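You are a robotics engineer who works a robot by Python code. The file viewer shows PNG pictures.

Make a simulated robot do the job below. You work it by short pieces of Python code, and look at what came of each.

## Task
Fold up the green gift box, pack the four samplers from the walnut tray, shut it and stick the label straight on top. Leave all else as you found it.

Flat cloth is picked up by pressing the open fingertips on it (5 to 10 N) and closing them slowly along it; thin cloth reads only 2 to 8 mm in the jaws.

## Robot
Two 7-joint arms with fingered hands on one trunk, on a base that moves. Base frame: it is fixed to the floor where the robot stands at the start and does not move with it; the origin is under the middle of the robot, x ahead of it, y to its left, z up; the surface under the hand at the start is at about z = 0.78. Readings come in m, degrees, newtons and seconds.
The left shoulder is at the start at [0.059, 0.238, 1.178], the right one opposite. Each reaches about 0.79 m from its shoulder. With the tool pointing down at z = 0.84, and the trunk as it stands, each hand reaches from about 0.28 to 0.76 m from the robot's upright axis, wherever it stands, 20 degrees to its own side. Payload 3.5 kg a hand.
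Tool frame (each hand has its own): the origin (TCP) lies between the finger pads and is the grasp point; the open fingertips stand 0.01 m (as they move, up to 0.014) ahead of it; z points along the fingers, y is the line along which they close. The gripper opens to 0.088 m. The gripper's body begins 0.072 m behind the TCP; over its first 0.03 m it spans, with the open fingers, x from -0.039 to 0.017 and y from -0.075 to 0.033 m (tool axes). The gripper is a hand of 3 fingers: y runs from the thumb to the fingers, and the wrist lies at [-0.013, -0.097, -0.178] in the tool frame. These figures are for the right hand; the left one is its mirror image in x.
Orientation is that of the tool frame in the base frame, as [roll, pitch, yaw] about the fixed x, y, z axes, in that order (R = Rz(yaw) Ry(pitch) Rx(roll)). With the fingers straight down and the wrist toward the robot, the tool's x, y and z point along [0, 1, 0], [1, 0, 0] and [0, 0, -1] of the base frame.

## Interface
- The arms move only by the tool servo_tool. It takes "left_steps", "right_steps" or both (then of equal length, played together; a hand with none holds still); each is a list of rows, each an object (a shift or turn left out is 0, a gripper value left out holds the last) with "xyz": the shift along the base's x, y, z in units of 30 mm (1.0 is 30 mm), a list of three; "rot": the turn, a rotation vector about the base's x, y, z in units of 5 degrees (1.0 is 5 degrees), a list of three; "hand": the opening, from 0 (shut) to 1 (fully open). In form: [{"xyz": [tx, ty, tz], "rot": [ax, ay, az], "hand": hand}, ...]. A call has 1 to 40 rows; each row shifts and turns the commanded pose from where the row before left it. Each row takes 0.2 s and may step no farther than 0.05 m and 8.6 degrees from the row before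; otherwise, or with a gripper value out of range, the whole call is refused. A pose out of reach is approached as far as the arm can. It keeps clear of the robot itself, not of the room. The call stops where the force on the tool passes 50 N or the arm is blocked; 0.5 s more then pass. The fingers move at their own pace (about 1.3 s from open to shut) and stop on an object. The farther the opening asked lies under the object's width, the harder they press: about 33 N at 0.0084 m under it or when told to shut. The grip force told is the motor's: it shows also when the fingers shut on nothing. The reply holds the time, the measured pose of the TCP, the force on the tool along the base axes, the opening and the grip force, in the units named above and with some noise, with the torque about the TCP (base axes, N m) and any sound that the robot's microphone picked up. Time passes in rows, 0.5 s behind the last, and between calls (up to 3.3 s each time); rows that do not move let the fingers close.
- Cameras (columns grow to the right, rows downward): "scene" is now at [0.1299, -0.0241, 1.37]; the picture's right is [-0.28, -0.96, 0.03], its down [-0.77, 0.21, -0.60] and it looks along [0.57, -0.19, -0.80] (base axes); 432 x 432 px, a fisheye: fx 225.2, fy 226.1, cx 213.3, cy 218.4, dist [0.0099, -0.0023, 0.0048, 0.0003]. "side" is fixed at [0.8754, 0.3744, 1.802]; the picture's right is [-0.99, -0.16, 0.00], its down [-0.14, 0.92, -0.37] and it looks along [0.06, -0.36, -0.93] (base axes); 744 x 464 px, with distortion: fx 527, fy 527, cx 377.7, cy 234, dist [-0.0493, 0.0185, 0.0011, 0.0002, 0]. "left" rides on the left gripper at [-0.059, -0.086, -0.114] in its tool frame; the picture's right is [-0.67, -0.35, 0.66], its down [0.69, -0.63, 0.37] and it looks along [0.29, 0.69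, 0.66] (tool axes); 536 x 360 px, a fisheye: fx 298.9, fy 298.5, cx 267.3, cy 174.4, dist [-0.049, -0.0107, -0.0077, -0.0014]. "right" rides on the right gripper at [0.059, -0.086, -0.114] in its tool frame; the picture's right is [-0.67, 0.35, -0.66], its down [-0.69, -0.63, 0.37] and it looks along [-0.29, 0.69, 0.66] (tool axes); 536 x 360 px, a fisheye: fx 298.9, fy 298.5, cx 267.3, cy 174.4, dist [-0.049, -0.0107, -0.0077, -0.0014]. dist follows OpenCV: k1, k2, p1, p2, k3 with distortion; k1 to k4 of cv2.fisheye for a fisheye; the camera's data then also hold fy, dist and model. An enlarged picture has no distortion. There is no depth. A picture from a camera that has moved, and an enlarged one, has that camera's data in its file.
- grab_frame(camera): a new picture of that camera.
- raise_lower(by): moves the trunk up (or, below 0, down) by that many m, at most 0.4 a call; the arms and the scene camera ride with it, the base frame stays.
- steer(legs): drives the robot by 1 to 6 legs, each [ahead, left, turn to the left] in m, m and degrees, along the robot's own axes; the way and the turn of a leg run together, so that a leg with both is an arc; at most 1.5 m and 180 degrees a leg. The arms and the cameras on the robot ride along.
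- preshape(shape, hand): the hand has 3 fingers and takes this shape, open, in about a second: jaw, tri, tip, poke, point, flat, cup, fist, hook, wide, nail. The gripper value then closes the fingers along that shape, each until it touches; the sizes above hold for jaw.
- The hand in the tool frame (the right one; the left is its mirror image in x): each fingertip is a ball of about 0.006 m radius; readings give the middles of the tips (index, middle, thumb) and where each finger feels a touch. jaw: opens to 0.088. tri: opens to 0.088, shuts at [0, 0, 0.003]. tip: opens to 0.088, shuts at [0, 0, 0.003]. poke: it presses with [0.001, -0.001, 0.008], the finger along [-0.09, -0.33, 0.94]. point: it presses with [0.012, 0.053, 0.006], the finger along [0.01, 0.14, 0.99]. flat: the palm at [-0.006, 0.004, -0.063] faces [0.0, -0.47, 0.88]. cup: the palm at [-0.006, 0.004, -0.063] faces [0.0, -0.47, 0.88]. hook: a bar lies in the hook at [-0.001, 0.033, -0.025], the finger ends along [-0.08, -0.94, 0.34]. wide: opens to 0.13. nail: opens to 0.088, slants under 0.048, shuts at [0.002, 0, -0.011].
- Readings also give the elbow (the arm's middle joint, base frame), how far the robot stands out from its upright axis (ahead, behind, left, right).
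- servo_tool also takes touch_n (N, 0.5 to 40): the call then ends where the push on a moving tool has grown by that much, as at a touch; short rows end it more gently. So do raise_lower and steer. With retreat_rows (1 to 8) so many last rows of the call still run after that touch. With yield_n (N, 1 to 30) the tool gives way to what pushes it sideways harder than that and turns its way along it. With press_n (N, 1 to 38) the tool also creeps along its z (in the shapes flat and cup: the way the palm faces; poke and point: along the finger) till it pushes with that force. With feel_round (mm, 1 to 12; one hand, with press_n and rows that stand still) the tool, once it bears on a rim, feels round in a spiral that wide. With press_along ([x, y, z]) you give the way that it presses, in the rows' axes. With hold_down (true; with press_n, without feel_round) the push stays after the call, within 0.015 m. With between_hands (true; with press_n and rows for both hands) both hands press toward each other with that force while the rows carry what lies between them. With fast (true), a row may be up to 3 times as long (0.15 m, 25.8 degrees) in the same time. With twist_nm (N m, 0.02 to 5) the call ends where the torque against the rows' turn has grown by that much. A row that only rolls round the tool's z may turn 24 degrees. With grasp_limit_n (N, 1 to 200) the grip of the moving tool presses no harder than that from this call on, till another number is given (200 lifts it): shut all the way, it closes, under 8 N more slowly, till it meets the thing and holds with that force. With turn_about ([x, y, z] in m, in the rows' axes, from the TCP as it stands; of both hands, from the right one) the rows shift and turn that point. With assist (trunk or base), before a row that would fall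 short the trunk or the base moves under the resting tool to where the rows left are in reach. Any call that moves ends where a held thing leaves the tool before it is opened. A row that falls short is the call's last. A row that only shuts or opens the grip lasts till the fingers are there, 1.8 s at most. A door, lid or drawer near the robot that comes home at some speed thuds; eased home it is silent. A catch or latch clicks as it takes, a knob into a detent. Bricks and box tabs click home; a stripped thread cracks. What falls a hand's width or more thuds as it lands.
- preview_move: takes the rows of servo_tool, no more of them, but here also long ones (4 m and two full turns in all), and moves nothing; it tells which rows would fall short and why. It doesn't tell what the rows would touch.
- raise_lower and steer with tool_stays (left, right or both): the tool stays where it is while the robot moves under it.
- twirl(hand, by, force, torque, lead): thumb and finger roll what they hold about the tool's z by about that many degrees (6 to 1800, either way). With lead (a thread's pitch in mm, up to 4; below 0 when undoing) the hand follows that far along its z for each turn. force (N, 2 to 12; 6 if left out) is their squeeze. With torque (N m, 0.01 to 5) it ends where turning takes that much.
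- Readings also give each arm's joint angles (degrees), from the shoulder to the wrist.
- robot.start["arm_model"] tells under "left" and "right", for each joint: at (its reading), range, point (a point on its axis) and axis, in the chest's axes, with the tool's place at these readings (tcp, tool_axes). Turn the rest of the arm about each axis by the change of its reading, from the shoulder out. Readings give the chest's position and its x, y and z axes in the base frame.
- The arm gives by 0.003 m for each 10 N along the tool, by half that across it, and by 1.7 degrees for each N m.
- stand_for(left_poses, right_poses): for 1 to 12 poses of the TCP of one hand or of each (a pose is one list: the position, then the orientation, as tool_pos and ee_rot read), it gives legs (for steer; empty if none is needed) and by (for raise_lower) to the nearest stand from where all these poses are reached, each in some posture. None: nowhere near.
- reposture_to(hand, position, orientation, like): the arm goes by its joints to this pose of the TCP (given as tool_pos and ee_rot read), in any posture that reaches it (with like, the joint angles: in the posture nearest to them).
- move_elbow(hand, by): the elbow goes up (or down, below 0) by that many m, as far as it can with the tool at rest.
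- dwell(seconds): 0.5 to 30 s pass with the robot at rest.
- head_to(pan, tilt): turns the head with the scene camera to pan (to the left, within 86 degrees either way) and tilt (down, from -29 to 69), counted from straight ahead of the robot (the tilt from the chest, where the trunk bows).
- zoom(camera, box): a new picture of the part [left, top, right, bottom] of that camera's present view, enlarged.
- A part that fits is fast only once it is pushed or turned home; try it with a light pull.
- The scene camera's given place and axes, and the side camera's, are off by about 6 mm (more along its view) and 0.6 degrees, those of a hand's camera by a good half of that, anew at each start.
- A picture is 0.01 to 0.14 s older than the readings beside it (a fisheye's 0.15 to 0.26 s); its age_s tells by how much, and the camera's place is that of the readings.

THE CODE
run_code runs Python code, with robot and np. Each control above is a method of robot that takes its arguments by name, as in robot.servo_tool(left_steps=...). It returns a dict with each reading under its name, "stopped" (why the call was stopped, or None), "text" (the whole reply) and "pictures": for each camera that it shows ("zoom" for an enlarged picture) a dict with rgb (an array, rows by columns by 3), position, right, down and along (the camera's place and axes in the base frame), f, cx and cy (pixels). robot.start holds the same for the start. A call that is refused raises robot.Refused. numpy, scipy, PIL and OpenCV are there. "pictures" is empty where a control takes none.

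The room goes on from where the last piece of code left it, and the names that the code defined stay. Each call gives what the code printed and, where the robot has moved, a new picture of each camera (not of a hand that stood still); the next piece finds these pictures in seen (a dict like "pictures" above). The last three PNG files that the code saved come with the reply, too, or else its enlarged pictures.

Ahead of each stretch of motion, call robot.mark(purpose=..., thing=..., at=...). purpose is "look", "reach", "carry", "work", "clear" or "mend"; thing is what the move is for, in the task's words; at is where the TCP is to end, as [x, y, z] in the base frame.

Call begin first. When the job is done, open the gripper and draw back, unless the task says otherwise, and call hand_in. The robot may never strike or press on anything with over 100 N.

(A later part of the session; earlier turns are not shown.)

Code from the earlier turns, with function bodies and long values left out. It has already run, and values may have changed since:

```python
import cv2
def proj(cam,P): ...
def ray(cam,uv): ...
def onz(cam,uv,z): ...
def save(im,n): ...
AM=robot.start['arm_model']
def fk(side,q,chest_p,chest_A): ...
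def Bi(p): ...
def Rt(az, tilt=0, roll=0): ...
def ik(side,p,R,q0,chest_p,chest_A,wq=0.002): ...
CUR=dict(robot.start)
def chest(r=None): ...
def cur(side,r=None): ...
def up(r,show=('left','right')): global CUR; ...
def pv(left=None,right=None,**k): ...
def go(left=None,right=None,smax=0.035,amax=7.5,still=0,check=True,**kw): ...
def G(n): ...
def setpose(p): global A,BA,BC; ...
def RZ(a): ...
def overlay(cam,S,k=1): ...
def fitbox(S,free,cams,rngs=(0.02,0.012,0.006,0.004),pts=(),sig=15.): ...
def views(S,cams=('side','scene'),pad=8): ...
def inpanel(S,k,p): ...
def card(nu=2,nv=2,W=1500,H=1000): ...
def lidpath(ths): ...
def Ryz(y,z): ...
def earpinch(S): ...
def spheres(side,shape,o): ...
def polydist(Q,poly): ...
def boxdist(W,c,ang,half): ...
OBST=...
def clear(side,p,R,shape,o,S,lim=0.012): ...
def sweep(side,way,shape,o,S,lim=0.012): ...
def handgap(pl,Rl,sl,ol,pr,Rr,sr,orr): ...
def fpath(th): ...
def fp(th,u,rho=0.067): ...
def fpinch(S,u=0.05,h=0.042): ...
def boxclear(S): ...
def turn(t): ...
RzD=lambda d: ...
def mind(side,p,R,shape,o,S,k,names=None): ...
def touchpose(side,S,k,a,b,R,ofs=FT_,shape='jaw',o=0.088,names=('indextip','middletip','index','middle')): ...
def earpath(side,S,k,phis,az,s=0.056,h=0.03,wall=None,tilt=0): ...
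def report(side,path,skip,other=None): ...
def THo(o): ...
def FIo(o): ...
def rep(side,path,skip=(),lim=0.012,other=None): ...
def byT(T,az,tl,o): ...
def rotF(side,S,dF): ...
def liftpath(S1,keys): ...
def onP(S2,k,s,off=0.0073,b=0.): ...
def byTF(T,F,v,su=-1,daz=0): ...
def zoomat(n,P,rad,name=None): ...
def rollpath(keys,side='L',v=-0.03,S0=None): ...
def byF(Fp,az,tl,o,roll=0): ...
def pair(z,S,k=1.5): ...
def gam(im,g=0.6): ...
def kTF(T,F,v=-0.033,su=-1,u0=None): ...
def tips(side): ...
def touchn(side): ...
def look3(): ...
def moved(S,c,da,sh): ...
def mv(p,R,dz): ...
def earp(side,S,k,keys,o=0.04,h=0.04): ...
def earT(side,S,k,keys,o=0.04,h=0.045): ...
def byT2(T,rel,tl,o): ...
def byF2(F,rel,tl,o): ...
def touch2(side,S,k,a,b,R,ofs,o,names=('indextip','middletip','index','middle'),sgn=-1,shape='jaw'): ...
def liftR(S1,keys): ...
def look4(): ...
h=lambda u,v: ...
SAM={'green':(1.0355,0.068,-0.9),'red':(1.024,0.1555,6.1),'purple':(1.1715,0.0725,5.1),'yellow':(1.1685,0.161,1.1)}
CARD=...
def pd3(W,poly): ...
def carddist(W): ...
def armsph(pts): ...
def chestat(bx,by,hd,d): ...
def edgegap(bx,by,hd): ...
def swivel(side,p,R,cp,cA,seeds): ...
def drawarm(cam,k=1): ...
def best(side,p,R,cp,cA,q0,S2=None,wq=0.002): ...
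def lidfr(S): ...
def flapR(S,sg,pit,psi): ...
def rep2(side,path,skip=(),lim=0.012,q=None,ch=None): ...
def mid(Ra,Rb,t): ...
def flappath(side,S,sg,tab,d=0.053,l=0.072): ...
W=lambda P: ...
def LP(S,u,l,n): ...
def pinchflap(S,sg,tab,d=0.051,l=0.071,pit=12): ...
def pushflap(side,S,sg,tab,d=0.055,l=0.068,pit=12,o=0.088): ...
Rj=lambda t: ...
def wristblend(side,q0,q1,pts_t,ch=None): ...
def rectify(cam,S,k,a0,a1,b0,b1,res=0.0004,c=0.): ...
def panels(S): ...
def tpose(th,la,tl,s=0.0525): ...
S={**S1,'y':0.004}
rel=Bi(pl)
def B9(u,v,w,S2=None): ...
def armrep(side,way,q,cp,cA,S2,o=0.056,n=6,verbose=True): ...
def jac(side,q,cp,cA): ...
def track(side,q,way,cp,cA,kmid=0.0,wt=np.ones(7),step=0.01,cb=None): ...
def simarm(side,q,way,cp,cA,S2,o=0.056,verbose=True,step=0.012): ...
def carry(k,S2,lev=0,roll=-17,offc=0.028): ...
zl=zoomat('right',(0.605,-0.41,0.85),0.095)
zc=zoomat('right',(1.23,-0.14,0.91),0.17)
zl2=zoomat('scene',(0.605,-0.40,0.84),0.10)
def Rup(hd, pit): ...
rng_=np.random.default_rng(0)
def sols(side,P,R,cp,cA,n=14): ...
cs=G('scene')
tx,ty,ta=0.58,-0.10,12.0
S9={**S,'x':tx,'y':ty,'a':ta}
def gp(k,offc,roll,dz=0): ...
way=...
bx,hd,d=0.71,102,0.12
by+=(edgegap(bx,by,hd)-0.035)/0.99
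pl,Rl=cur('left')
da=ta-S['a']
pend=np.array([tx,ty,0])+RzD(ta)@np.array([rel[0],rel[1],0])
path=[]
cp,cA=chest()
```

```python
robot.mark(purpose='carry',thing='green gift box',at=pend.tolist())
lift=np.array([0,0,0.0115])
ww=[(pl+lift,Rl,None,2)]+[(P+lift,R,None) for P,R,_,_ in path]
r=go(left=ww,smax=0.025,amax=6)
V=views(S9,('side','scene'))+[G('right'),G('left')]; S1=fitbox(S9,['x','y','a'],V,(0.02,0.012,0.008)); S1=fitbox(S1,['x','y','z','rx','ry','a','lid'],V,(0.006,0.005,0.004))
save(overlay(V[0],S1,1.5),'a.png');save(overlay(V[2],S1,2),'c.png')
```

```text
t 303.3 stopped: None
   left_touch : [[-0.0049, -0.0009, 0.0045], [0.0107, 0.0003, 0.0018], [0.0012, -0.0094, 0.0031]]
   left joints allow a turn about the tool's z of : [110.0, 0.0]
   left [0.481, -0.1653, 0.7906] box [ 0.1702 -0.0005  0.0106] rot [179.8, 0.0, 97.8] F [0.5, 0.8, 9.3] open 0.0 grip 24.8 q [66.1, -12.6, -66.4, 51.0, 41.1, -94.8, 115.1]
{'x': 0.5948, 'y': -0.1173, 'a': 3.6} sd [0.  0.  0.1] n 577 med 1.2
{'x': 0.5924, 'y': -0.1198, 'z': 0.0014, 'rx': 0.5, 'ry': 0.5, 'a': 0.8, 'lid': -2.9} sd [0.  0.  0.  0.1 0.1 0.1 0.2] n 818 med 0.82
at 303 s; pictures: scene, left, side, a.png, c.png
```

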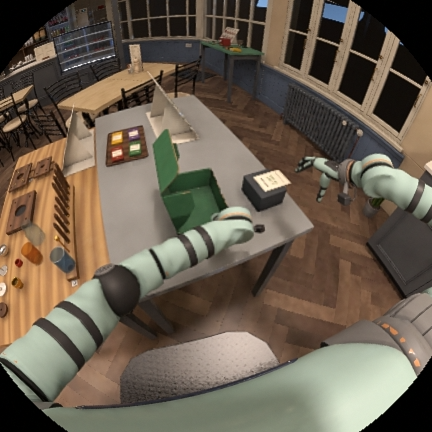

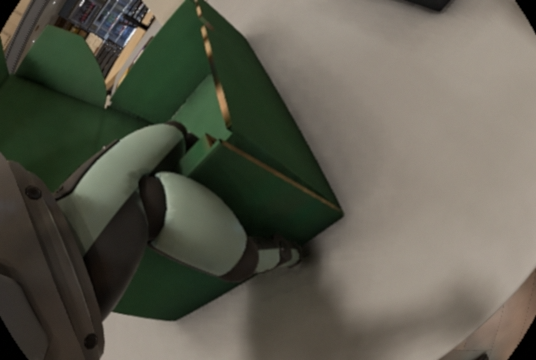

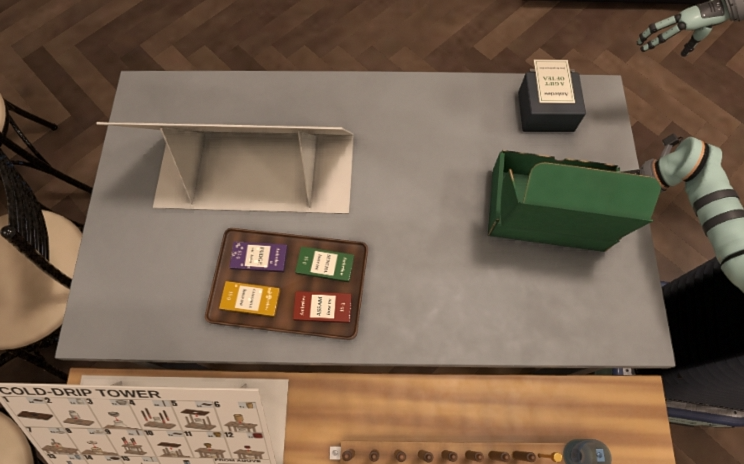

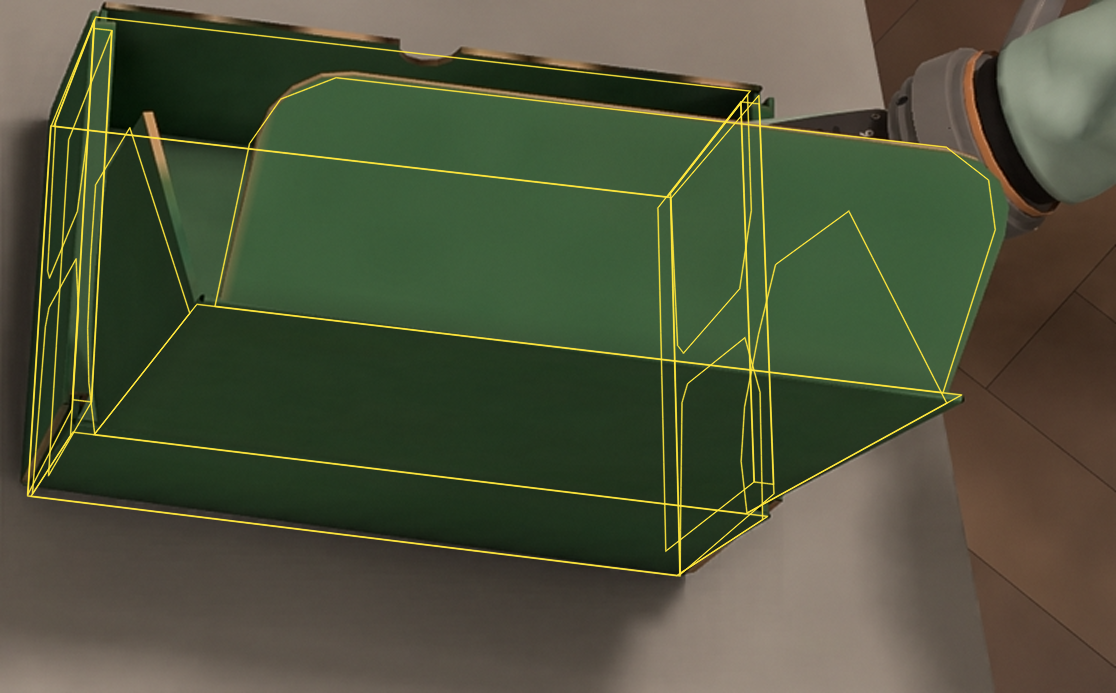

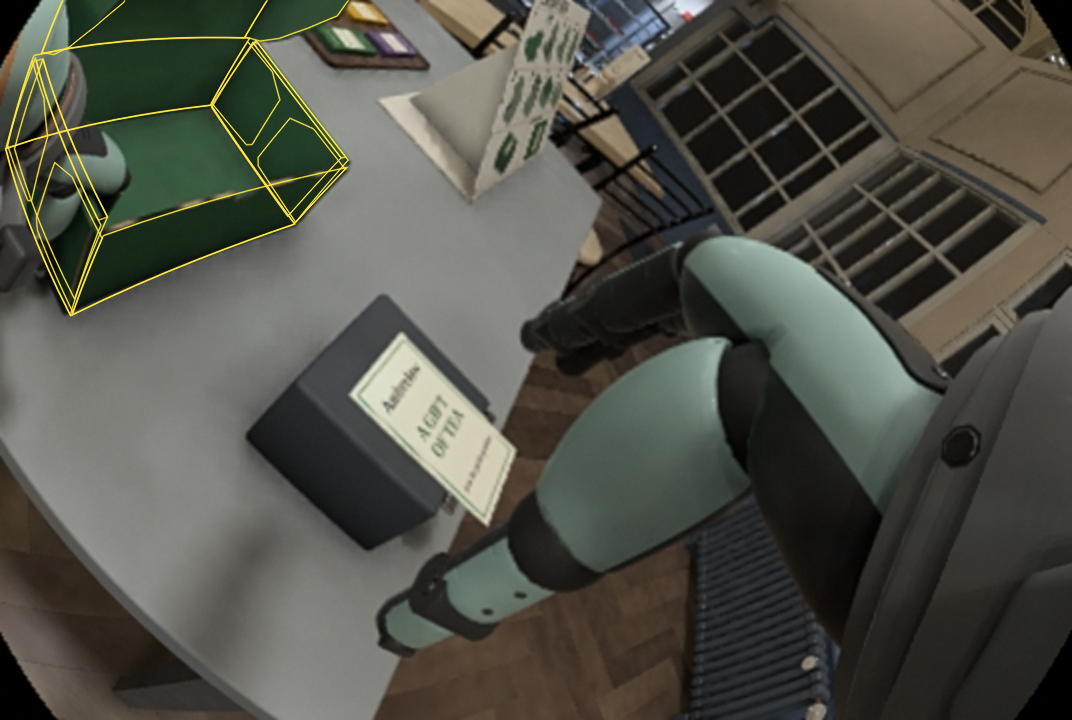

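```python
S={**S1,'z':0,'rx':0,'ry':0}; setpose([S['x'],S['y'],np.radians(S['a'])]); pl,Rl=cur('left'); print(Bi(pl),tips('left'))
bx,hd,d=0.87,28,0.12; by=-0.704; cp,cA=chestat(bx,by,hd,d)
q=ik('left',*way[6],[45,65,-10,55,62,-70,77.],cp,cA)[0]; q=track('left',q,way[:6][::-1],cp,cA)[-1]
for S2 in (S,moved(S,pl,6,np.array([-0.02,0.02,0]))):
    _,lg=simarm('left',q,way,cp,cA,S2,verbose=False,step=0.02); print(round(S2['x'],3),round(S2['y'],3),round(S2['a'],1),lg[:,:4].min(0).round(3))
```

```text
[-0.11198856 -0.04400535  0.0106    ] [[-0.1101 -0.0486  0.0068]
 [-0.1108 -0.0329  0.0082]
 [-0.1259 -0.0447  0.0078]]
0.592 -0.12 0.8 [0.02  0.007 0.098 0.111]
0.567 -0.088 6.8 [0.02  0.056 0.098 0.111]
at 303 s; pictures: none, as the robot has not moved
```

```python
robot.mark(purpose='carry',thing='green gift box',at=(pl+[-0.018,0.024,0]).tolist())
r=go(left=[(pl+[-0.003,0.004,0.006],Rl,None,1),(pl+[-0.018,0.024,0.007],RzD(3)@Rl,None,3),(pl+[-0.018,0.024,0.0045],RzD(3)@Rl,None,1)],smax=0.02)
S2=moved(S,pl,6,np.array([-0.018,0.024,0]))
V=views(S2,('side','scene'))+[G('right'),G('left')]; S1=fitbox(S2,['x','y','a'],V,(0.02,0.012,0.008)); S1=fitbox(S1,['x','y','z','rx','ry','a','lid'],V,(0.006,0.005,0.004))
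save(overlay(V[0],S1,1.5),'a.png');save(overlay(V[2],S1,2),'c.png')
```

```text
t 305.5 stopped: None
   left_touch : [[-0.0056, 0.0002, 0.0043], [0.0089, -0.0025, 0.0021], [-0.0031, -0.0097, 0.0034]]
   left joints allow a turn about the tool's z of : [80.0, -20.0]
   left [0.4627, -0.1389, 0.794] box [-0.1299 -0.0174  0.014 ] rot [179.7, 0.1, 100.9] F [0.1, 0.0, 0.4] open 0.0 grip 24.7 q [66.1, -5.2, -73.3, 64.5, 50.4, -104.3, 127.9]
{'x': 0.5588, 'y': -0.0666, 'a': 16.1} sd [0. 0. 0.] n 947 med 1.09
{'x': 0.5579, 'y': -0.0669, 'z': 0.0014, 'rx': -0.3, 'ry': 1.1, 'a': 15.9, 'lid': -2.7} sd [0.  0.  0.  0.1 0.1 0.  0.1] n 957 med 0.82
at 305 s; pictures: scene, left, side, a.png, c.png
```

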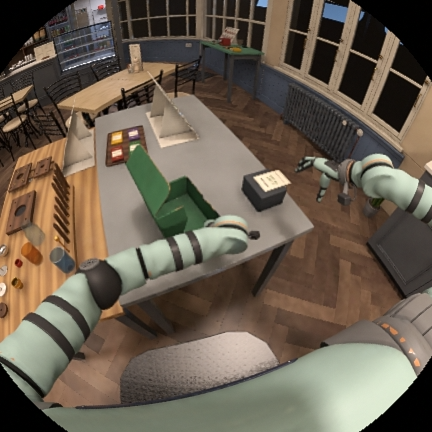

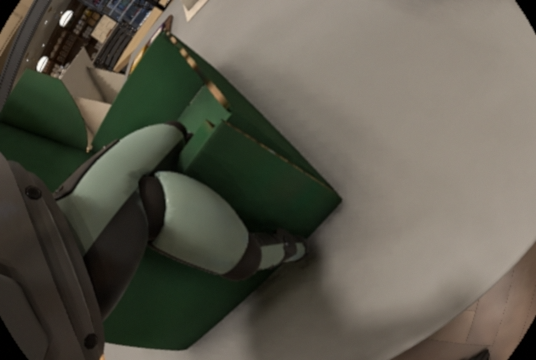

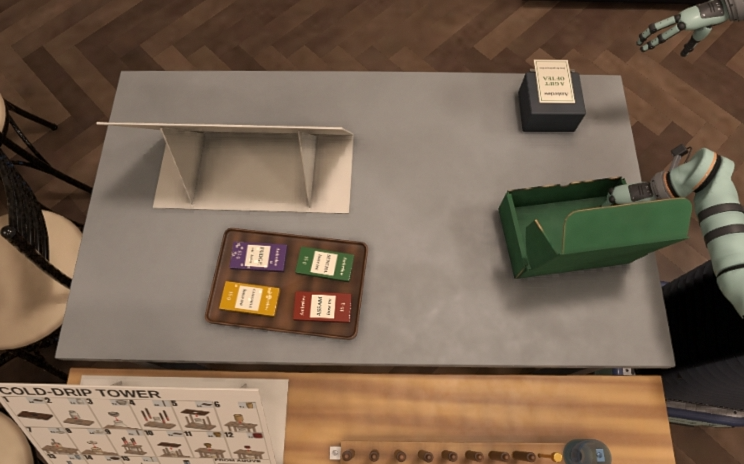

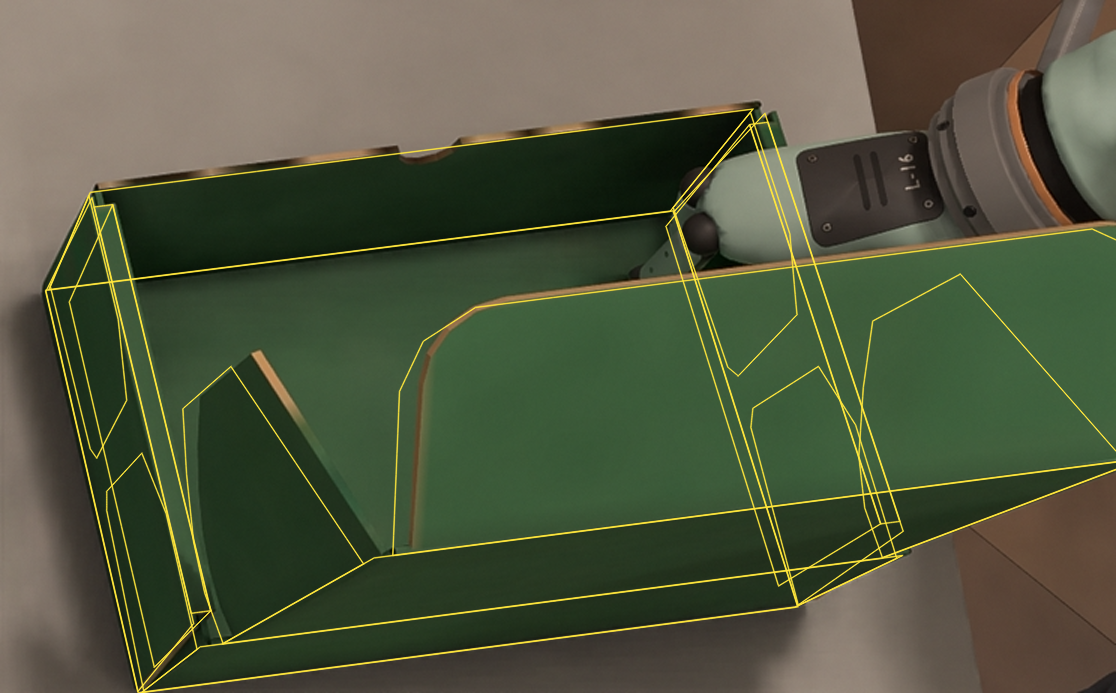

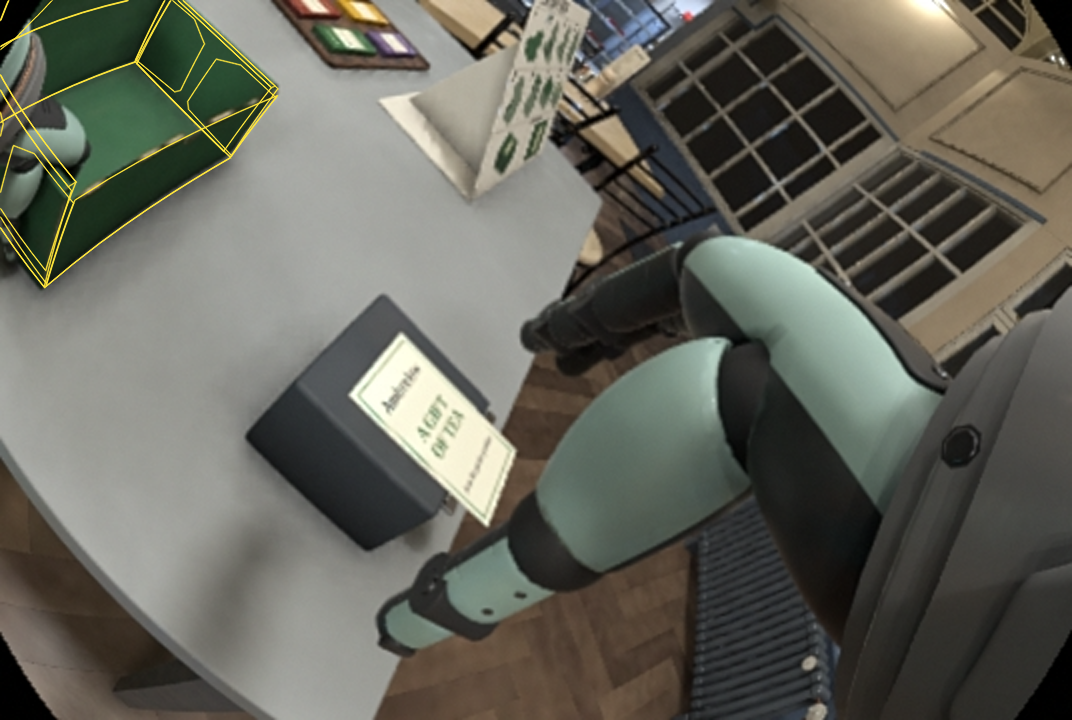

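```python
S={**S1,'z':0,'rx':0,'ry':0,'x':0.556}; setpose([S['x'],S['y'],np.radians(S['a'])]); pl,Rl=cur('left')
def armclr(side,q,cp,cA,S2,o=0.03):
    p,R,pts=fk(side,q,cp,cA); Pp,rr=armsph(pts); N,Q,s=spheres(side,'jaw',o); Pp=np.vstack([Pp,p+Q@R.T]); rr=np.r_[rr,s]
    pn=[v for k,v in panels(S2).items() if k in('lid','tuck','dL','dR','F','B','oL','oR')]
    return np.array([(carddist(Pp)-rr).min(),min((polydist((Pp-M[:3,3])@M[:3,:3],poly)-rr).min() for M,poly in pn),min((boxdist(Pp,*OBST[k][:2],np.array(OBST[k][2]))-rr).min() for k in('disp','label')),(boxdist(Pp,*OBST['table'][:2],np.array(OBST['table'][2]))-rr).min()])
def simdrive(side,q,st0,sts,stay,S2,o=0.03,n=14):
    st0=np.array(st0,float); q=np.array(q,float)
    for st,sy in zip(sts,stay):
        st=np.array(st,float); P,R,_=fk(side,q,*chestat(*st0)); lg=[]
        for t in np.linspace(1/n,1,n):
            cp,cA=chestat(*(st0*(1-t)+st*t))
            if sy: q=track(side,q,[(P,R)],cp,cA,step=0.015)[-1]
            lg.append(armclr(side,q,cp,cA,S2,o))
        p,_,pts=fk(side,q,cp,cA); print('  ',st,'tcp',p.round(2),q.round(0),'elb',pts[3].round(2),'card/box/disp/tab',np.min(lg,0).round(3)); st0=st
    return q
cp,cA=chest(); hov=np.array([0.455,-0.195,0.97]); Rh=Rt(25,0)
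lw=[(pl+[0,0,0.095],Rl),(hov,Rh)]
q=track('left',CUR['left_joint angles'],lw,cp,cA)[-1]; print(q.round(0)); pv(left=[(a,b,None) for a,b in lw])
sts=[(0.02,-0.53,10,0),(0.27,-0.84,24,0),(0.42,-0.83,28,0),(0.87,-0.704,28,0),(0.87,-0.704,28,0.12)]
q2=simdrive('left',q,(-0.003,-0.006,0,0),sts,[1,1,1,0,1],S)
simdrive('right',CUR['right_joint angles'],(-0.003,-0.006,0,0),sts[:4],[0]*4,S); print(CUR['stands out'])
cp,cA=chestat(*sts[-1]); simarm('left',q2,way,cp,cA,S,step=0.015);
```

```text
[  84.  -19.  -50.   55.   69. -140.  147.]
every row is in reach
left fingertips at the last pose, as now bent (base frame): [[0.458, -0.199, 0.968], [0.452, -0.187, 0.969], [0.444, -0.204, 0.968]]
   [ 0.02 -0.53 10.    0.  ] tcp [ 0.45 -0.19  0.97] [  36.   44.  -17.  122.   77. -132.  102.] elb [ 0.16 -0.07  1.  ] card/box/disp/tab [0.522 0.044 0.171 0.175]
   [ 0.27 -0.84 24.    0.  ] tcp [ 0.45 -0.19  0.97] [   8.   54.   28.  105.   89. -103.   32.] elb [ 0.14 -0.35  1.01] card/box/disp/tab [0.522 0.099 0.178 0.181]
   [ 0.42 -0.83 28.    0.  ] tcp [ 0.45 -0.19  0.97] [ -10.   50.   46.  112.  102. -106.   21.] elb [ 0.19 -0.4   1.  ] card/box/disp/tab [0.522 0.099 0.178 0.181]
   [ 0.87  -0.704 28.     0.   ] tcp [ 0.9  -0.07  0.97] [ -10.   50.   46.  112.  102. -106.   21.] elb [ 0.64 -0.27  1.  ] card/box/disp/tab [0.084 0.099 0.093 0.169]
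   [ 0.87  -0.704 28.     0.12 ] tcp [ 0.9  -0.07  0.97] [ -19.   65.   70.  114.  125. -112.   33.] elb [ 0.63 -0.24  0.97] card/box/disp/tab [0.084 0.099 0.078 0.139]
   [ 0.02 -0.53 10.    0.  ] tcp [ 0.52 -0.83  1.  ] [-18.  93.  16. 124.  73. -38.  43.] elb [ 0.15 -1.05  1.19] card/box/disp/tab [0.606 0.27  0.166 0.21 ]
   [ 0.27 -0.84 24.    0.  ] tcp [ 0.83 -1.01  1.  ] [-18.  93.  16. 124.  73. -38.  43.] elb [ 0.53 -1.31  1.19] card/box/disp/tab [0.772 0.671 0.391 0.402]
   [ 0.42 -0.83 28.    0.  ] tcp [ 0.99 -0.96  1.  ] [-18.  93.  16. 124.  73. -38.  43.] elb [ 0.71 -1.29  1.19] card/box/disp/tab [0.731 0.847 0.583 0.556]
   [ 0.87  -0.704 28.     0.   ] tcp [ 1.44 -0.84  1.  ] [-18.  93.  16. 124.  73. -38.  43.] elb [ 1.16 -1.16  1.19] card/box/disp/tab [0.657 0.837 0.553 0.499]
[0.503, 0.23, 0.311, 0.61]
   [0.93 0.05 0.9 ] [ -9.  66.  47. 105.  81. -98.  88.] elb [ 0.66 -0.21  0.95] card/box/disp/tab [0.057 0.077 0.064 0.118] e 0.0
   [1.08 0.1  0.85] [ 28.  69.   6.  82.  66. -89.  95.] elb [ 0.79 -0.16  0.95] card/box/disp/tab [0.042 0.073 0.08  0.119] e 0.0
   [1.144 0.07  0.815] [ 37.  61.  -3.  81.  57. -93. 105.] elb [ 0.84 -0.17  0.93] card/box/disp/tab [0.021 0.095 0.151 0.094] e 0.0
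   [1.144 0.07  0.79 ] [ 36.  60.  -5.  80.  54. -89. 104.] elb [ 0.84 -0.17  0.92] card/box/disp/tab [0.022 0.118 0.161 0.085] e 0.0
   [1.144 0.07  0.81 ] [ 37.  61.  -4.  81.  57. -92. 105.] elb [ 0.84 -0.17  0.92] card/box/disp/tab [0.023 0.119 0.162 0.088] e 0.0
   [1.141 0.16  0.81 ] [ 53.  61.  -7.  48.  55. -71.  75.] elb [ 0.89 -0.16  0.96] card/box/disp/tab [0.03  0.124 0.168 0.095] e 0.0
   [1.141 0.16  0.79 ] [ 52.  59.  -8.  46.  54. -68.  74.] elb [ 0.9  -0.16  0.95] card/box/disp/tab [0.047 0.178 0.193 0.113] e 0.0
   [0.996 0.153 0.81 ] [ 18.  73.   9.  71.  67. -72.  83.] elb [ 0.75 -0.17  0.96] card/box/disp/tab [0.062 0.078 0.133 0.112] e 0.0
   [1.019 0.155 0.79 ] [ 28.  70.   1.  66.  62. -75.  83.] elb [ 0.79 -0.16  0.95] card/box/disp/tab [0.111 0.082 0.138 0.12 ] e 0.0
   [1.031 0.068 0.81 ] [ 11.  74.   9.  92.  68. -83.  96.] elb [ 0.73 -0.17  0.96] card/box/disp/tab [0.048 0.075 0.122 0.122] e 0.0
   [1.031 0.068 0.79 ] [ 11.  72.   7.  91.  65. -81.  96.] elb [ 0.73 -0.18  0.95] card/box/disp/tab [0.052 0.069 0.116 0.121] e 0.0
   [0.98 0.06 0.83] [ -5.  76.  23.  99.  72. -83.  95.] elb [ 0.69 -0.19  0.98] card/box/disp/tab [0.055 0.071 0.112 0.128] e 0.0
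   [ 0.87 -0.02  0.9 ] [-33.  62.  60. 122.  86. -97.  94.] elb [ 0.59 -0.27  0.98] card/box/disp/tab [0.047 0.087 0.083 0.153] e 0.0
at 305 s; pictures: scene, side
```

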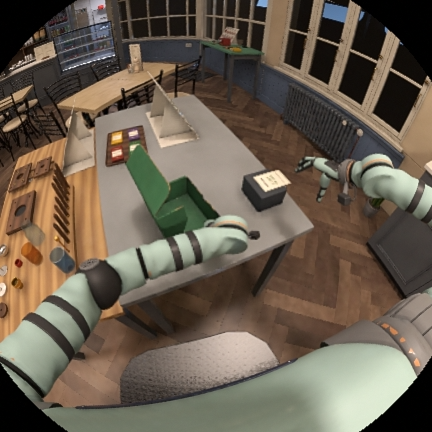

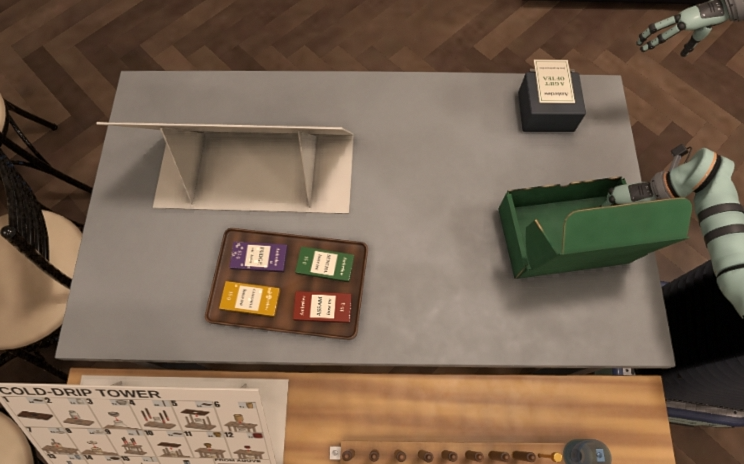

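```python
def legs(targets,st=None):
    x,y,h_=st or CUR['robot x, y, heading']; L=[]
    for X,Y,H in targets:
        th=np.radians(H-h_); v=RzD(-(h_+(H-h_)/2))[:2,:2]@np.array([X-x,Y-y])/np.sinc(th/2/np.pi); L.append([float(v[0]),float(v[1]),float(H-h_)]); x,y,h_=X,Y,H
    return L
robot.mark(purpose='clear',thing='green gift box',at=hov.tolist())
r=go(left=[(pl,Rl,0.034/0.088,3),(pl+[0,0,0.095],Rl,0.034/0.088),(hov,Rh,0.07/0.088)],smax=0.03)
V=views(S,('side','scene'))+[G('right'),G('left')]; S1=fitbox(S,['x','y','a','lid'],V,(0.01,0.006,0.005,0.004))
save(overlay(V[0],S1,1.5),'a.png'); print(legs([s[:3] for s in sts[:3]]))
```

```text
t 309.1 stopped: None
   left joints allow a turn about the tool's z of : [150.0, 0.0]
   left [0.4541, -0.1947, 0.971] box [-0.1329 -0.0951  0.191 ] rot [-179.9, -0.2, 114.9] F [-0.3, 0.1, 0.5] open 0.0702 grip 0.0 q [101.9, -10.1, -77.0, 56.5, 97.3, -121.2, 152.0]
{'x': 0.5559, 'y': -0.0615, 'a': 18.8, 'lid': -2.2} sd [0.  0.  0.  0.1] n 782 med 0.91
[[-0.022820947656081624, -0.5250752741913746, 10.0], [0.14881088250231964, -0.3704683303318882, 14.0], [0.13923109150078053, -0.056779261487658376, 4.0]]
at 309 s; pictures: scene, left, side, a.png
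```

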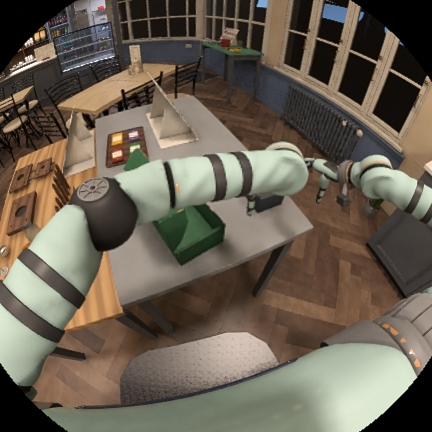

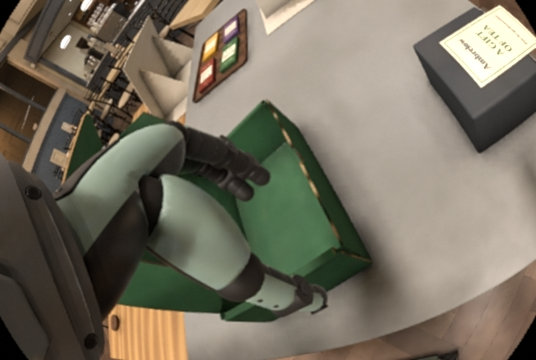

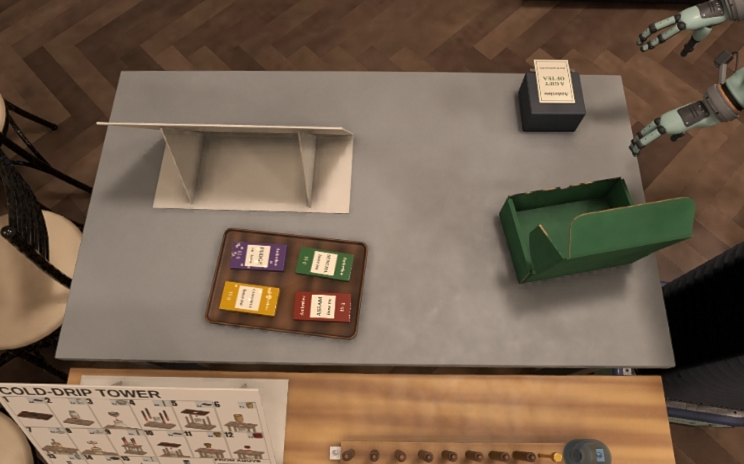

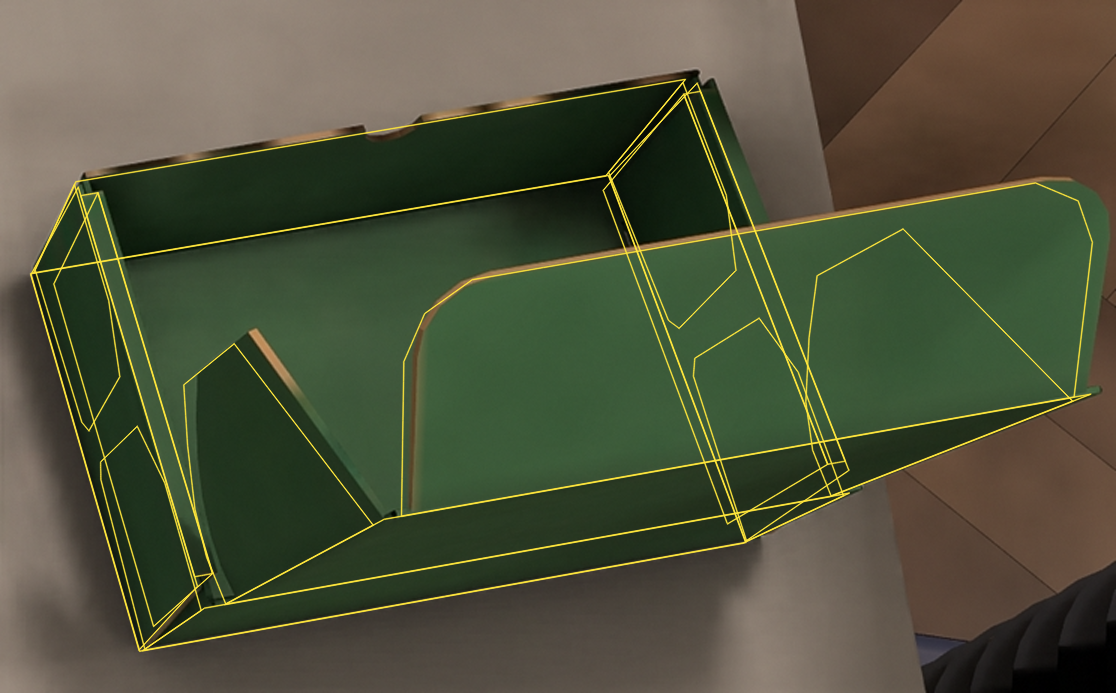

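```python
S={**S1,'x':0.5545}; setpose([S['x'],S['y'],np.radians(S['a'])])
q2=simdrive('left',CUR['left_joint angles'],(-0.003,-0.006,0,0),sts,[1,1,1,0,1],S)
cp,cA=chestat(*sts[-1]); simarm('left',q2,way,cp,cA,S,step=0.015);
```

```text
[ 0.02 -0.53 10.    0.  ] tcp [ 0.45 -0.19  0.97] [ 69.  75. -66. 125.  77. -94. 114.] elb [ 0.17 -0.01  1.18] card/box/disp/tab [0.526 0.092 0.179 0.181]
   [ 0.27 -0.84 24.    0.  ] tcp [ 0.45 -0.19  0.97] [ 51. 113. -70. 107. 103. -30.  22.] elb [ 0.12 -0.33  1.28] card/box/disp/tab [0.526 0.099 0.179 0.181]
   [ 0.42 -0.83 28.    0.  ] tcp [ 0.45 -0.19  0.97] [ 62. 129. -93. 114. 134. -21. -23.] elb [ 0.18 -0.38  1.31] card/box/disp/tab [0.526 0.099 0.179 0.181]
   [ 0.87  -0.704 28.     0.   ] tcp [ 0.9  -0.07  0.97] [ 62. 129. -93. 114. 134. -21. -23.] elb [ 0.63 -0.26  1.31] card/box/disp/tab [0.088 0.1   0.176 0.181]
   [ 0.87  -0.704 28.     0.12 ] tcp [ 0.91 -0.07  0.96] [ 73. 147. -82. 116. 151. -46. -21.] elb [ 0.64 -0.3   1.22] card/box/disp/tab [0.078 0.186 0.21  0.171]
   [0.93 0.05 0.9 ] [  2. 144. -49. 105. 154.  -0.  33.] elb [ 0.8  -0.24  1.27] card/box/disp/tab [0.057 0.171 0.193 0.207] e 0.0
   [1.08 0.1  0.85] [-46. 147. -10.  77. 164.  -7.  53.] elb [ 0.9  -0.2   1.19] card/box/disp/tab [0.037 0.187 0.192 0.179] e 0.052
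   [1.144 0.07  0.815] [-53. 147. -13.  83. 164.   2.  68.] elb [ 0.9  -0.19  1.17] card/box/disp/tab [0.029 0.219 0.195 0.126] e 0.175
   [1.144 0.07  0.79 ] [-57. 147. -12.  82. 164.   5.  68.] elb [ 0.9  -0.18  1.16] card/box/disp/tab [0.022 0.206 0.196 0.109] e 0.191
   [1.144 0.07  0.81 ] [-53. 147. -13.  83. 164.   2.  68.] elb [ 0.9  -0.19  1.17] card/box/disp/tab [0.028 0.206 0.196 0.111] e 0.179
   [1.141 0.16  0.81 ] [-66. 147.  27.  33. 164. -29.  52.] elb [ 0.92 -0.18  1.13] card/box/disp/tab [0.024 0.222 0.197 0.124] e 0.162
   [1.141 0.16  0.79 ] [-66. 147.  25.  37. 164. -25.  51.] elb [ 0.92 -0.18  1.13] card/box/disp/tab [0.048 0.298 0.2   0.223] e 0.16
   [0.996 0.153 0.81 ] [-61. 139.   5.  64. 153. -10.  51.] elb [ 0.87 -0.17  1.15] card/box/disp/tab [0.049 0.217 0.197 0.151] e 0.0
   [1.019 0.155 0.79 ] [-66. 146.   8.  56. 157. -16.  55.] elb [ 0.91 -0.18  1.13] card/box/disp/tab [0.034 0.229 0.199 0.145] e 0.033
   [1.031 0.068 0.81 ] [-45. 147. -16.  89. 151.   5.  55.] elb [ 0.9  -0.2   1.19] card/box/disp/tab [0.029 0.226 0.195 0.142] e 0.049
   [1.031 0.068 0.79 ] [-50. 147. -13.  88. 154.   7.  51.] elb [ 0.9  -0.19  1.18] card/box/disp/tab [0.046 0.222 0.195 0.125] e 0.052
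   [0.98 0.06 0.83] [-33. 147. -25.  97. 151.   7.  46.] elb [ 0.88 -0.21  1.22] card/box/disp/tab [0.049 0.212 0.193 0.136] e 0.016
   [ 0.87 -0.02  0.9 ] [ 10. 147. -64. 124. 140.  10.  37.] elb [ 0.78 -0.26  1.28] card/box/disp/tab [0.055 0.154 0.192 0.175] e 0.048
at 309 s; pictures: none, as the robot has not moved
```

```python
robot.mark(purpose='reach',thing='samplers on the walnut tray',at=[0.90,-0.07,0.97])
r=up(robot.steer(legs=legs([sts[0][:3]]),tool_stays='left')); print(CUR['robot x, y, heading'],CUR['left_elbow'],CUR['chest position'],CUR['stands out'])
if r['stopped'] is None:
    r=up(robot.move_elbow(hand='left',by=1.0-CUR['left_elbow'][2]),['left']); print(CUR['left_elbow'])
    st0=(*CUR['robot x, y, heading'],0)
    q2=simdrive('left',CUR['left_joint angles'],st0,sts[1:],[1,1,0,1],S)
```

```text
t 320.3 stopped: None
   left [0.4546, -0.1996, 0.9722] box [-0.1391 -0.0985  0.1922] rot [-179.7, -0.4, 114.9] F [-0.2, -0.7, 0.1] open 0.0702 grip 0.1 q [71.1, 75.7, -67.6, 125.0, 78.1, -93.6, 114.6]
   right [0.5248, -0.8368, 1.0007] box [-0.2784 -0.7243  0.2207] rot [164.9, -0.2, 111.9] F [0.2, 0.2, -0.5] open 0.0871 grip 0.1 q [-18.2, 92.8, 15.8, 123.3, 73.5, -38.0, 42.2]
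[0.0237, -0.5272, 9.7] [0.1758, -0.0143, 1.1914] [0.0286, -0.5277, 1.1778] [0.541, 0.23, 0.548, 0.607]
t 321.8 stopped: None
   left [0.4547, -0.1997, 0.9725] box [-0.1391 -0.0986  0.1925] rot [-179.5, -0.3, 114.9] F [-0.1, 0.2, 0.1] open 0.0702 grip 0.0 q [36.9, 45.0, -17.7, 123.3, 79.2, -134.0, 104.4]
[0.1673, -0.0707, 1.0081]
   [ 0.27 -0.84 24.    0.  ] tcp [ 0.45 -0.19  0.97] [   9.   54.   29.  105.   90. -105.   32.] elb [ 0.15 -0.35  1.01] card/box/disp/tab [0.522 0.102 0.18  0.184]
   [ 0.42 -0.83 28.    0.  ] tcp [ 0.45 -0.19  0.97] [  -9.   50.   47.  113.  103. -108.   22.] elb [ 0.19 -0.4   1.  ] card/box/disp/tab [0.522 0.102 0.18  0.184]
   [ 0.87  -0.704 28.     0.   ] tcp [ 0.9  -0.07  0.97] [  -9.   50.   47.  113.  103. -108.   22.] elb [ 0.64 -0.27  1.  ] card/box/disp/tab [0.083 0.104 0.091 0.168]
   [ 0.87  -0.704 28.     0.12 ] tcp [ 0.9  -0.07  0.97] [ -18.   66.   70.  114.  126. -114.   34.] elb [ 0.63 -0.23  0.97] card/box/disp/tab [0.083 0.103 0.079 0.139]
at 322 s; pictures: scene, right, left, side
```

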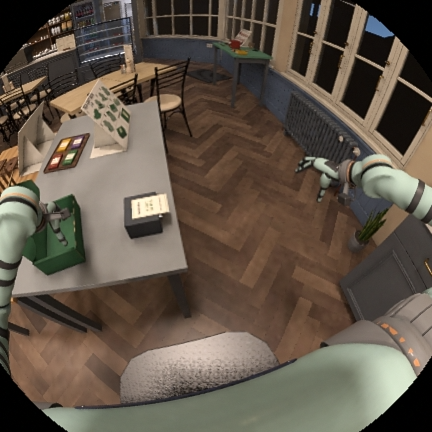

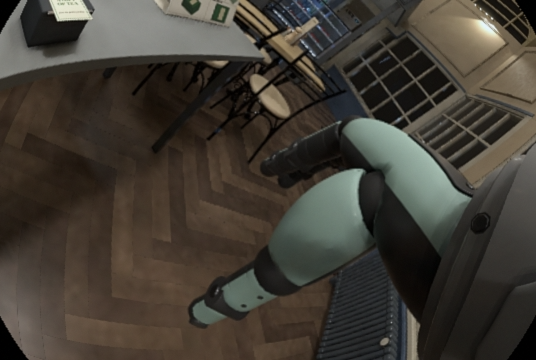

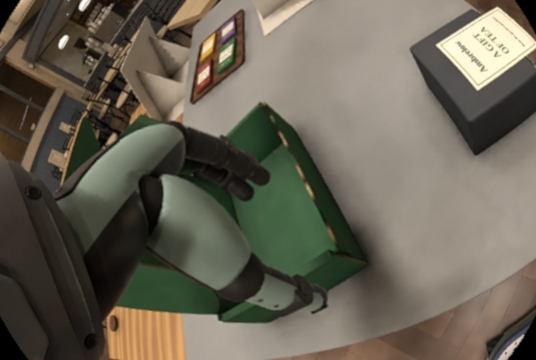

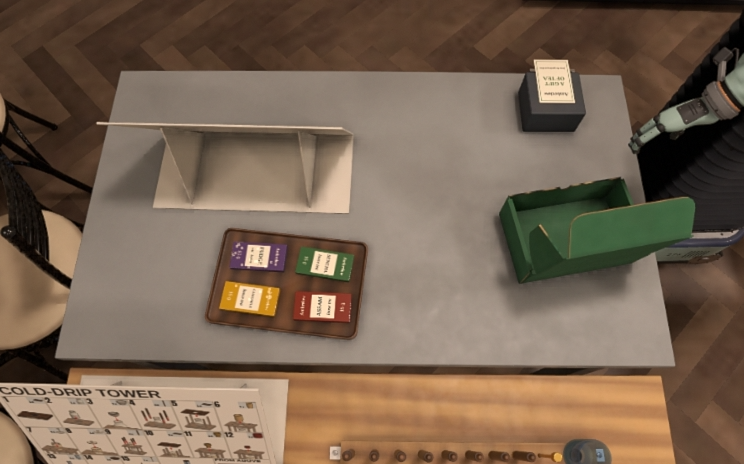

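```python
cs=G('scene'); print([onz(cs,uv,0).round(2) for uv in((340,287),(357,322),(356,245))], onz(cs,(189,269),0.78).round(3))
r=up(robot.steer(legs=legs([s[:3] for s in sts[1:3]]),tool_stays='left')); print(CUR['robot x, y, heading'],CUR['left_elbow'],CUR['chest position'],CUR['stands out'])
```

```text
[array([ 0.48, -1.53,  0.  ]), array([ 0.2 , -1.58,  0.  ]), array([ 0.79, -1.85,  0.  ])] [ 0.42 -0.51  0.78]
t 333.4 stopped: None
   left [0.454, -0.1984, 0.9707] box [-0.1393 -0.0972  0.1907] rot [-179.9, -0.2, 114.7] F [-0.4, 0.0, 0.6] open 0.0702 grip 0.1 q [-10.7, 50.0, 46.0, 115.6, 102.1, -107.1, 23.8]
   right [0.9894, -0.9501, 1.0006] box [ 0.1248 -0.9814  0.2206] rot [164.7, -0.2, 130.5] F [-1.2, 1.1, -0.5] open 0.0871 grip 0.0 q [-18.2, 93.1, 15.8, 123.2, 73.6, -37.9, 42.2]
[0.4137, -0.8159, 28.6] [0.1813, -0.3932, 1.0] [0.4202, -0.8163, 1.1753] [0.502, 0.265, 0.603, 0.607]
at 333 s; pictures: scene, right, side
```

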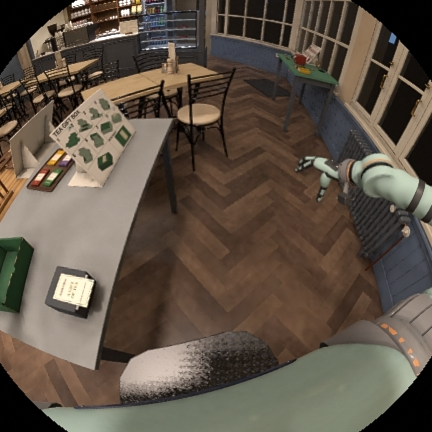

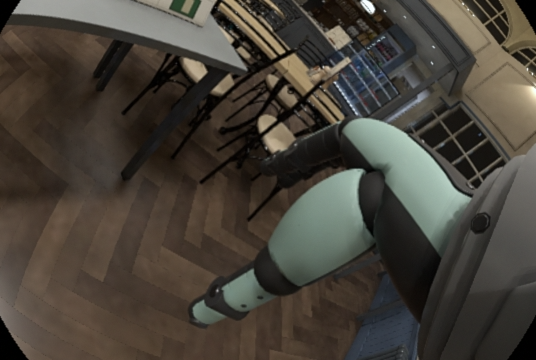

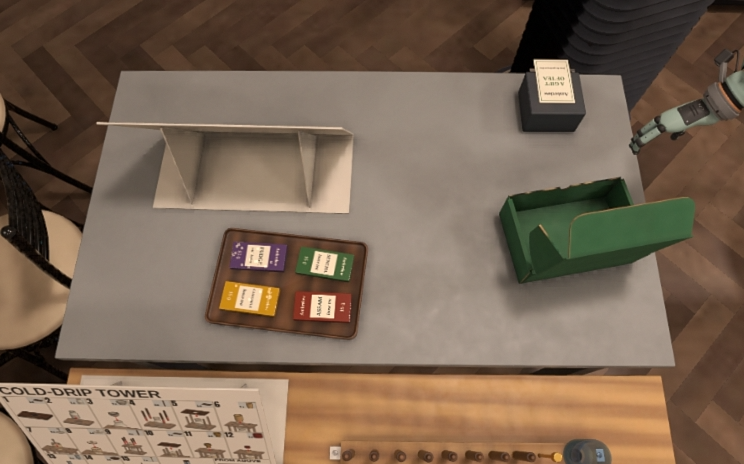

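```python
cd=G('side'); bx,by,hd=CUR['robot x, y, heading']
for uv in((535,1),(511,70),(717,1),(675,60),(630,112)):
    o,w_=ray(cd,uv); n=np.array([-w_[1],w_[0]]); n/=np.linalg.norm(n); dd=(o[:2]-[bx,by])@n; n=n*np.sign(dd); m=RzD(hd)[:2,:2].T@n
    s=((np.array([bx,by])-o[:2])@w_[:2])/(w_[:2]@w_[:2]); print(uv,'support',round(abs(dd),3),'dir',np.degrees(np.arctan2(m[1],m[0])).round(0),'z',(o+w_*s)[2].round(2),'model',round((0.10 if m[0]>0 else 0.14)*abs(m[0])+0.105*abs(m[1])+0.09,3))
zc=zoomat('scene',(1.23,-0.14,0.91),0.25)
c0,c1,c2,c3=CARD[0]; X,Y=np.meshgrid(np.linspace(-0.03,1.03,1100),np.linspace(1.03,-0.03,790)); P=c0+X.ravel()[:,None]*(c1-c0)+Y.ravel()[:,None]*(c3-c0); uv=proj(zc,P).astype(np.float32)
save(cv2.remap(np.ascontiguousarray(zc['rgb']),uv[:,0].reshape(X.shape),uv[:,1].reshape(X.shape),cv2.INTER_CUBIC),'a.png')
```

```text
(535, 1) support 0.194 dir -41.0 z 0.63 model 0.234
(511, 70) support 0.192 dir -41.0 z 0.32 model 0.234
(717, 1) support 0.226 dir 120.0 z 0.86 model 0.251
(675, 60) support 0.233 dir 120.0 z 0.65 model 0.25
(630, 112) support 0.222 dir 120.0 z 0.39 model 0.251
at 333 s; pictures: a.png
```

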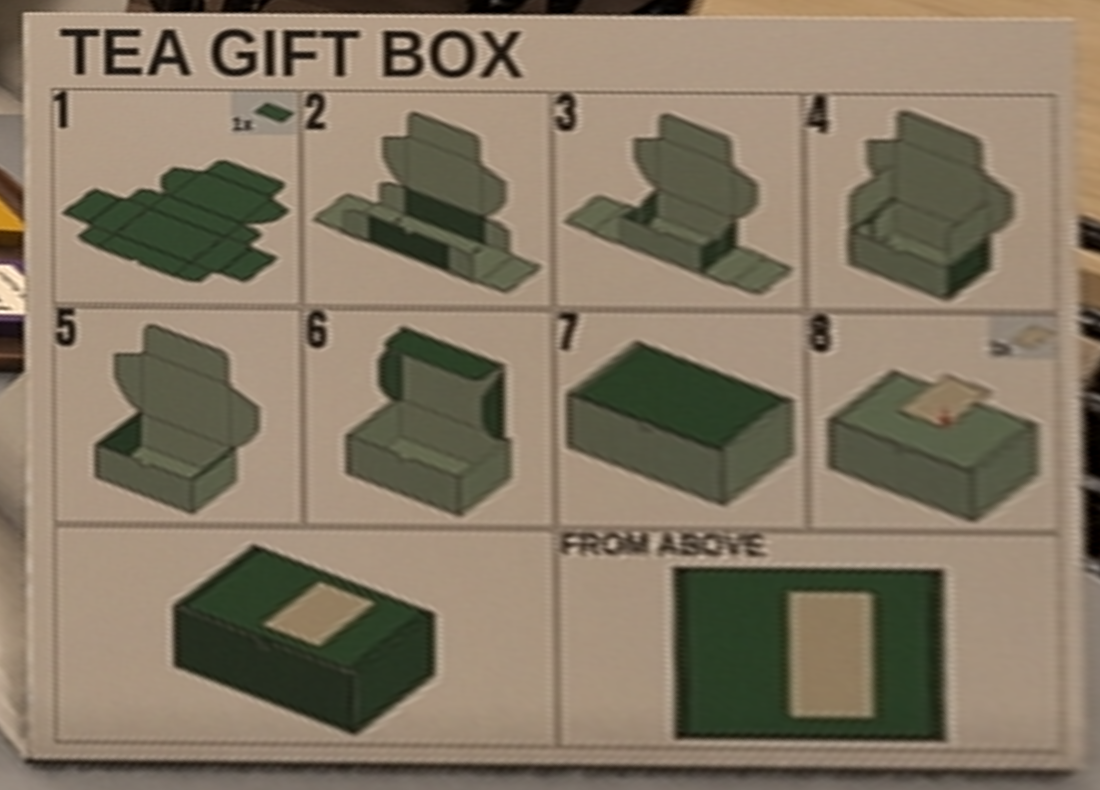

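```python
st0=(*CUR['robot x, y, heading'],0)
q2=simdrive('left',CUR['left_joint angles'],st0,[(0.87,-0.703,28,0)],[0],S)
r=up(robot.steer(legs=legs([(0.87,-0.705,28)]))); print(CUR['robot x, y, heading'],CUR['left_elbow'],CUR['chest position'],edgegap(*CUR['robot x, y, heading']))
```

```text
[ 0.87  -0.703 28.     0.   ] tcp [ 0.91 -0.08  0.97] [ -11.   50.   46.  116.  102. -107.   24.] elb [ 0.63 -0.28  1.  ] card/box/disp/tab [0.073 0.104 0.092 0.168]
t 336.7 stopped: None
   left [0.9207, -0.0933, 0.9712] box [ 0.3363 -0.1483  0.1912] rot [-179.7, -0.3, 113.8] F [-0.1, 0.0, -0.4] open 0.0702 grip 0.0 q [-10.6, 50.1, 45.9, 115.6, 102.0, -107.1, 23.8]
   right [1.4445, -0.8535, 0.9999] box [ 0.5867 -1.0369  0.2199] rot [164.7, -0.2, 129.5] F [-0.3, -0.1, -0.2] open 0.0871 grip 0.0 q [-18.0, 93.2, 15.6, 123.1, 73.6, -37.8, 42.2]
[0.8725, -0.7139, 27.5] [0.6447, -0.2854, 0.9981] [0.876, -0.7097, 1.1758] 0.04538449587928731
at 337 s; pictures: scene, right, left, side
```

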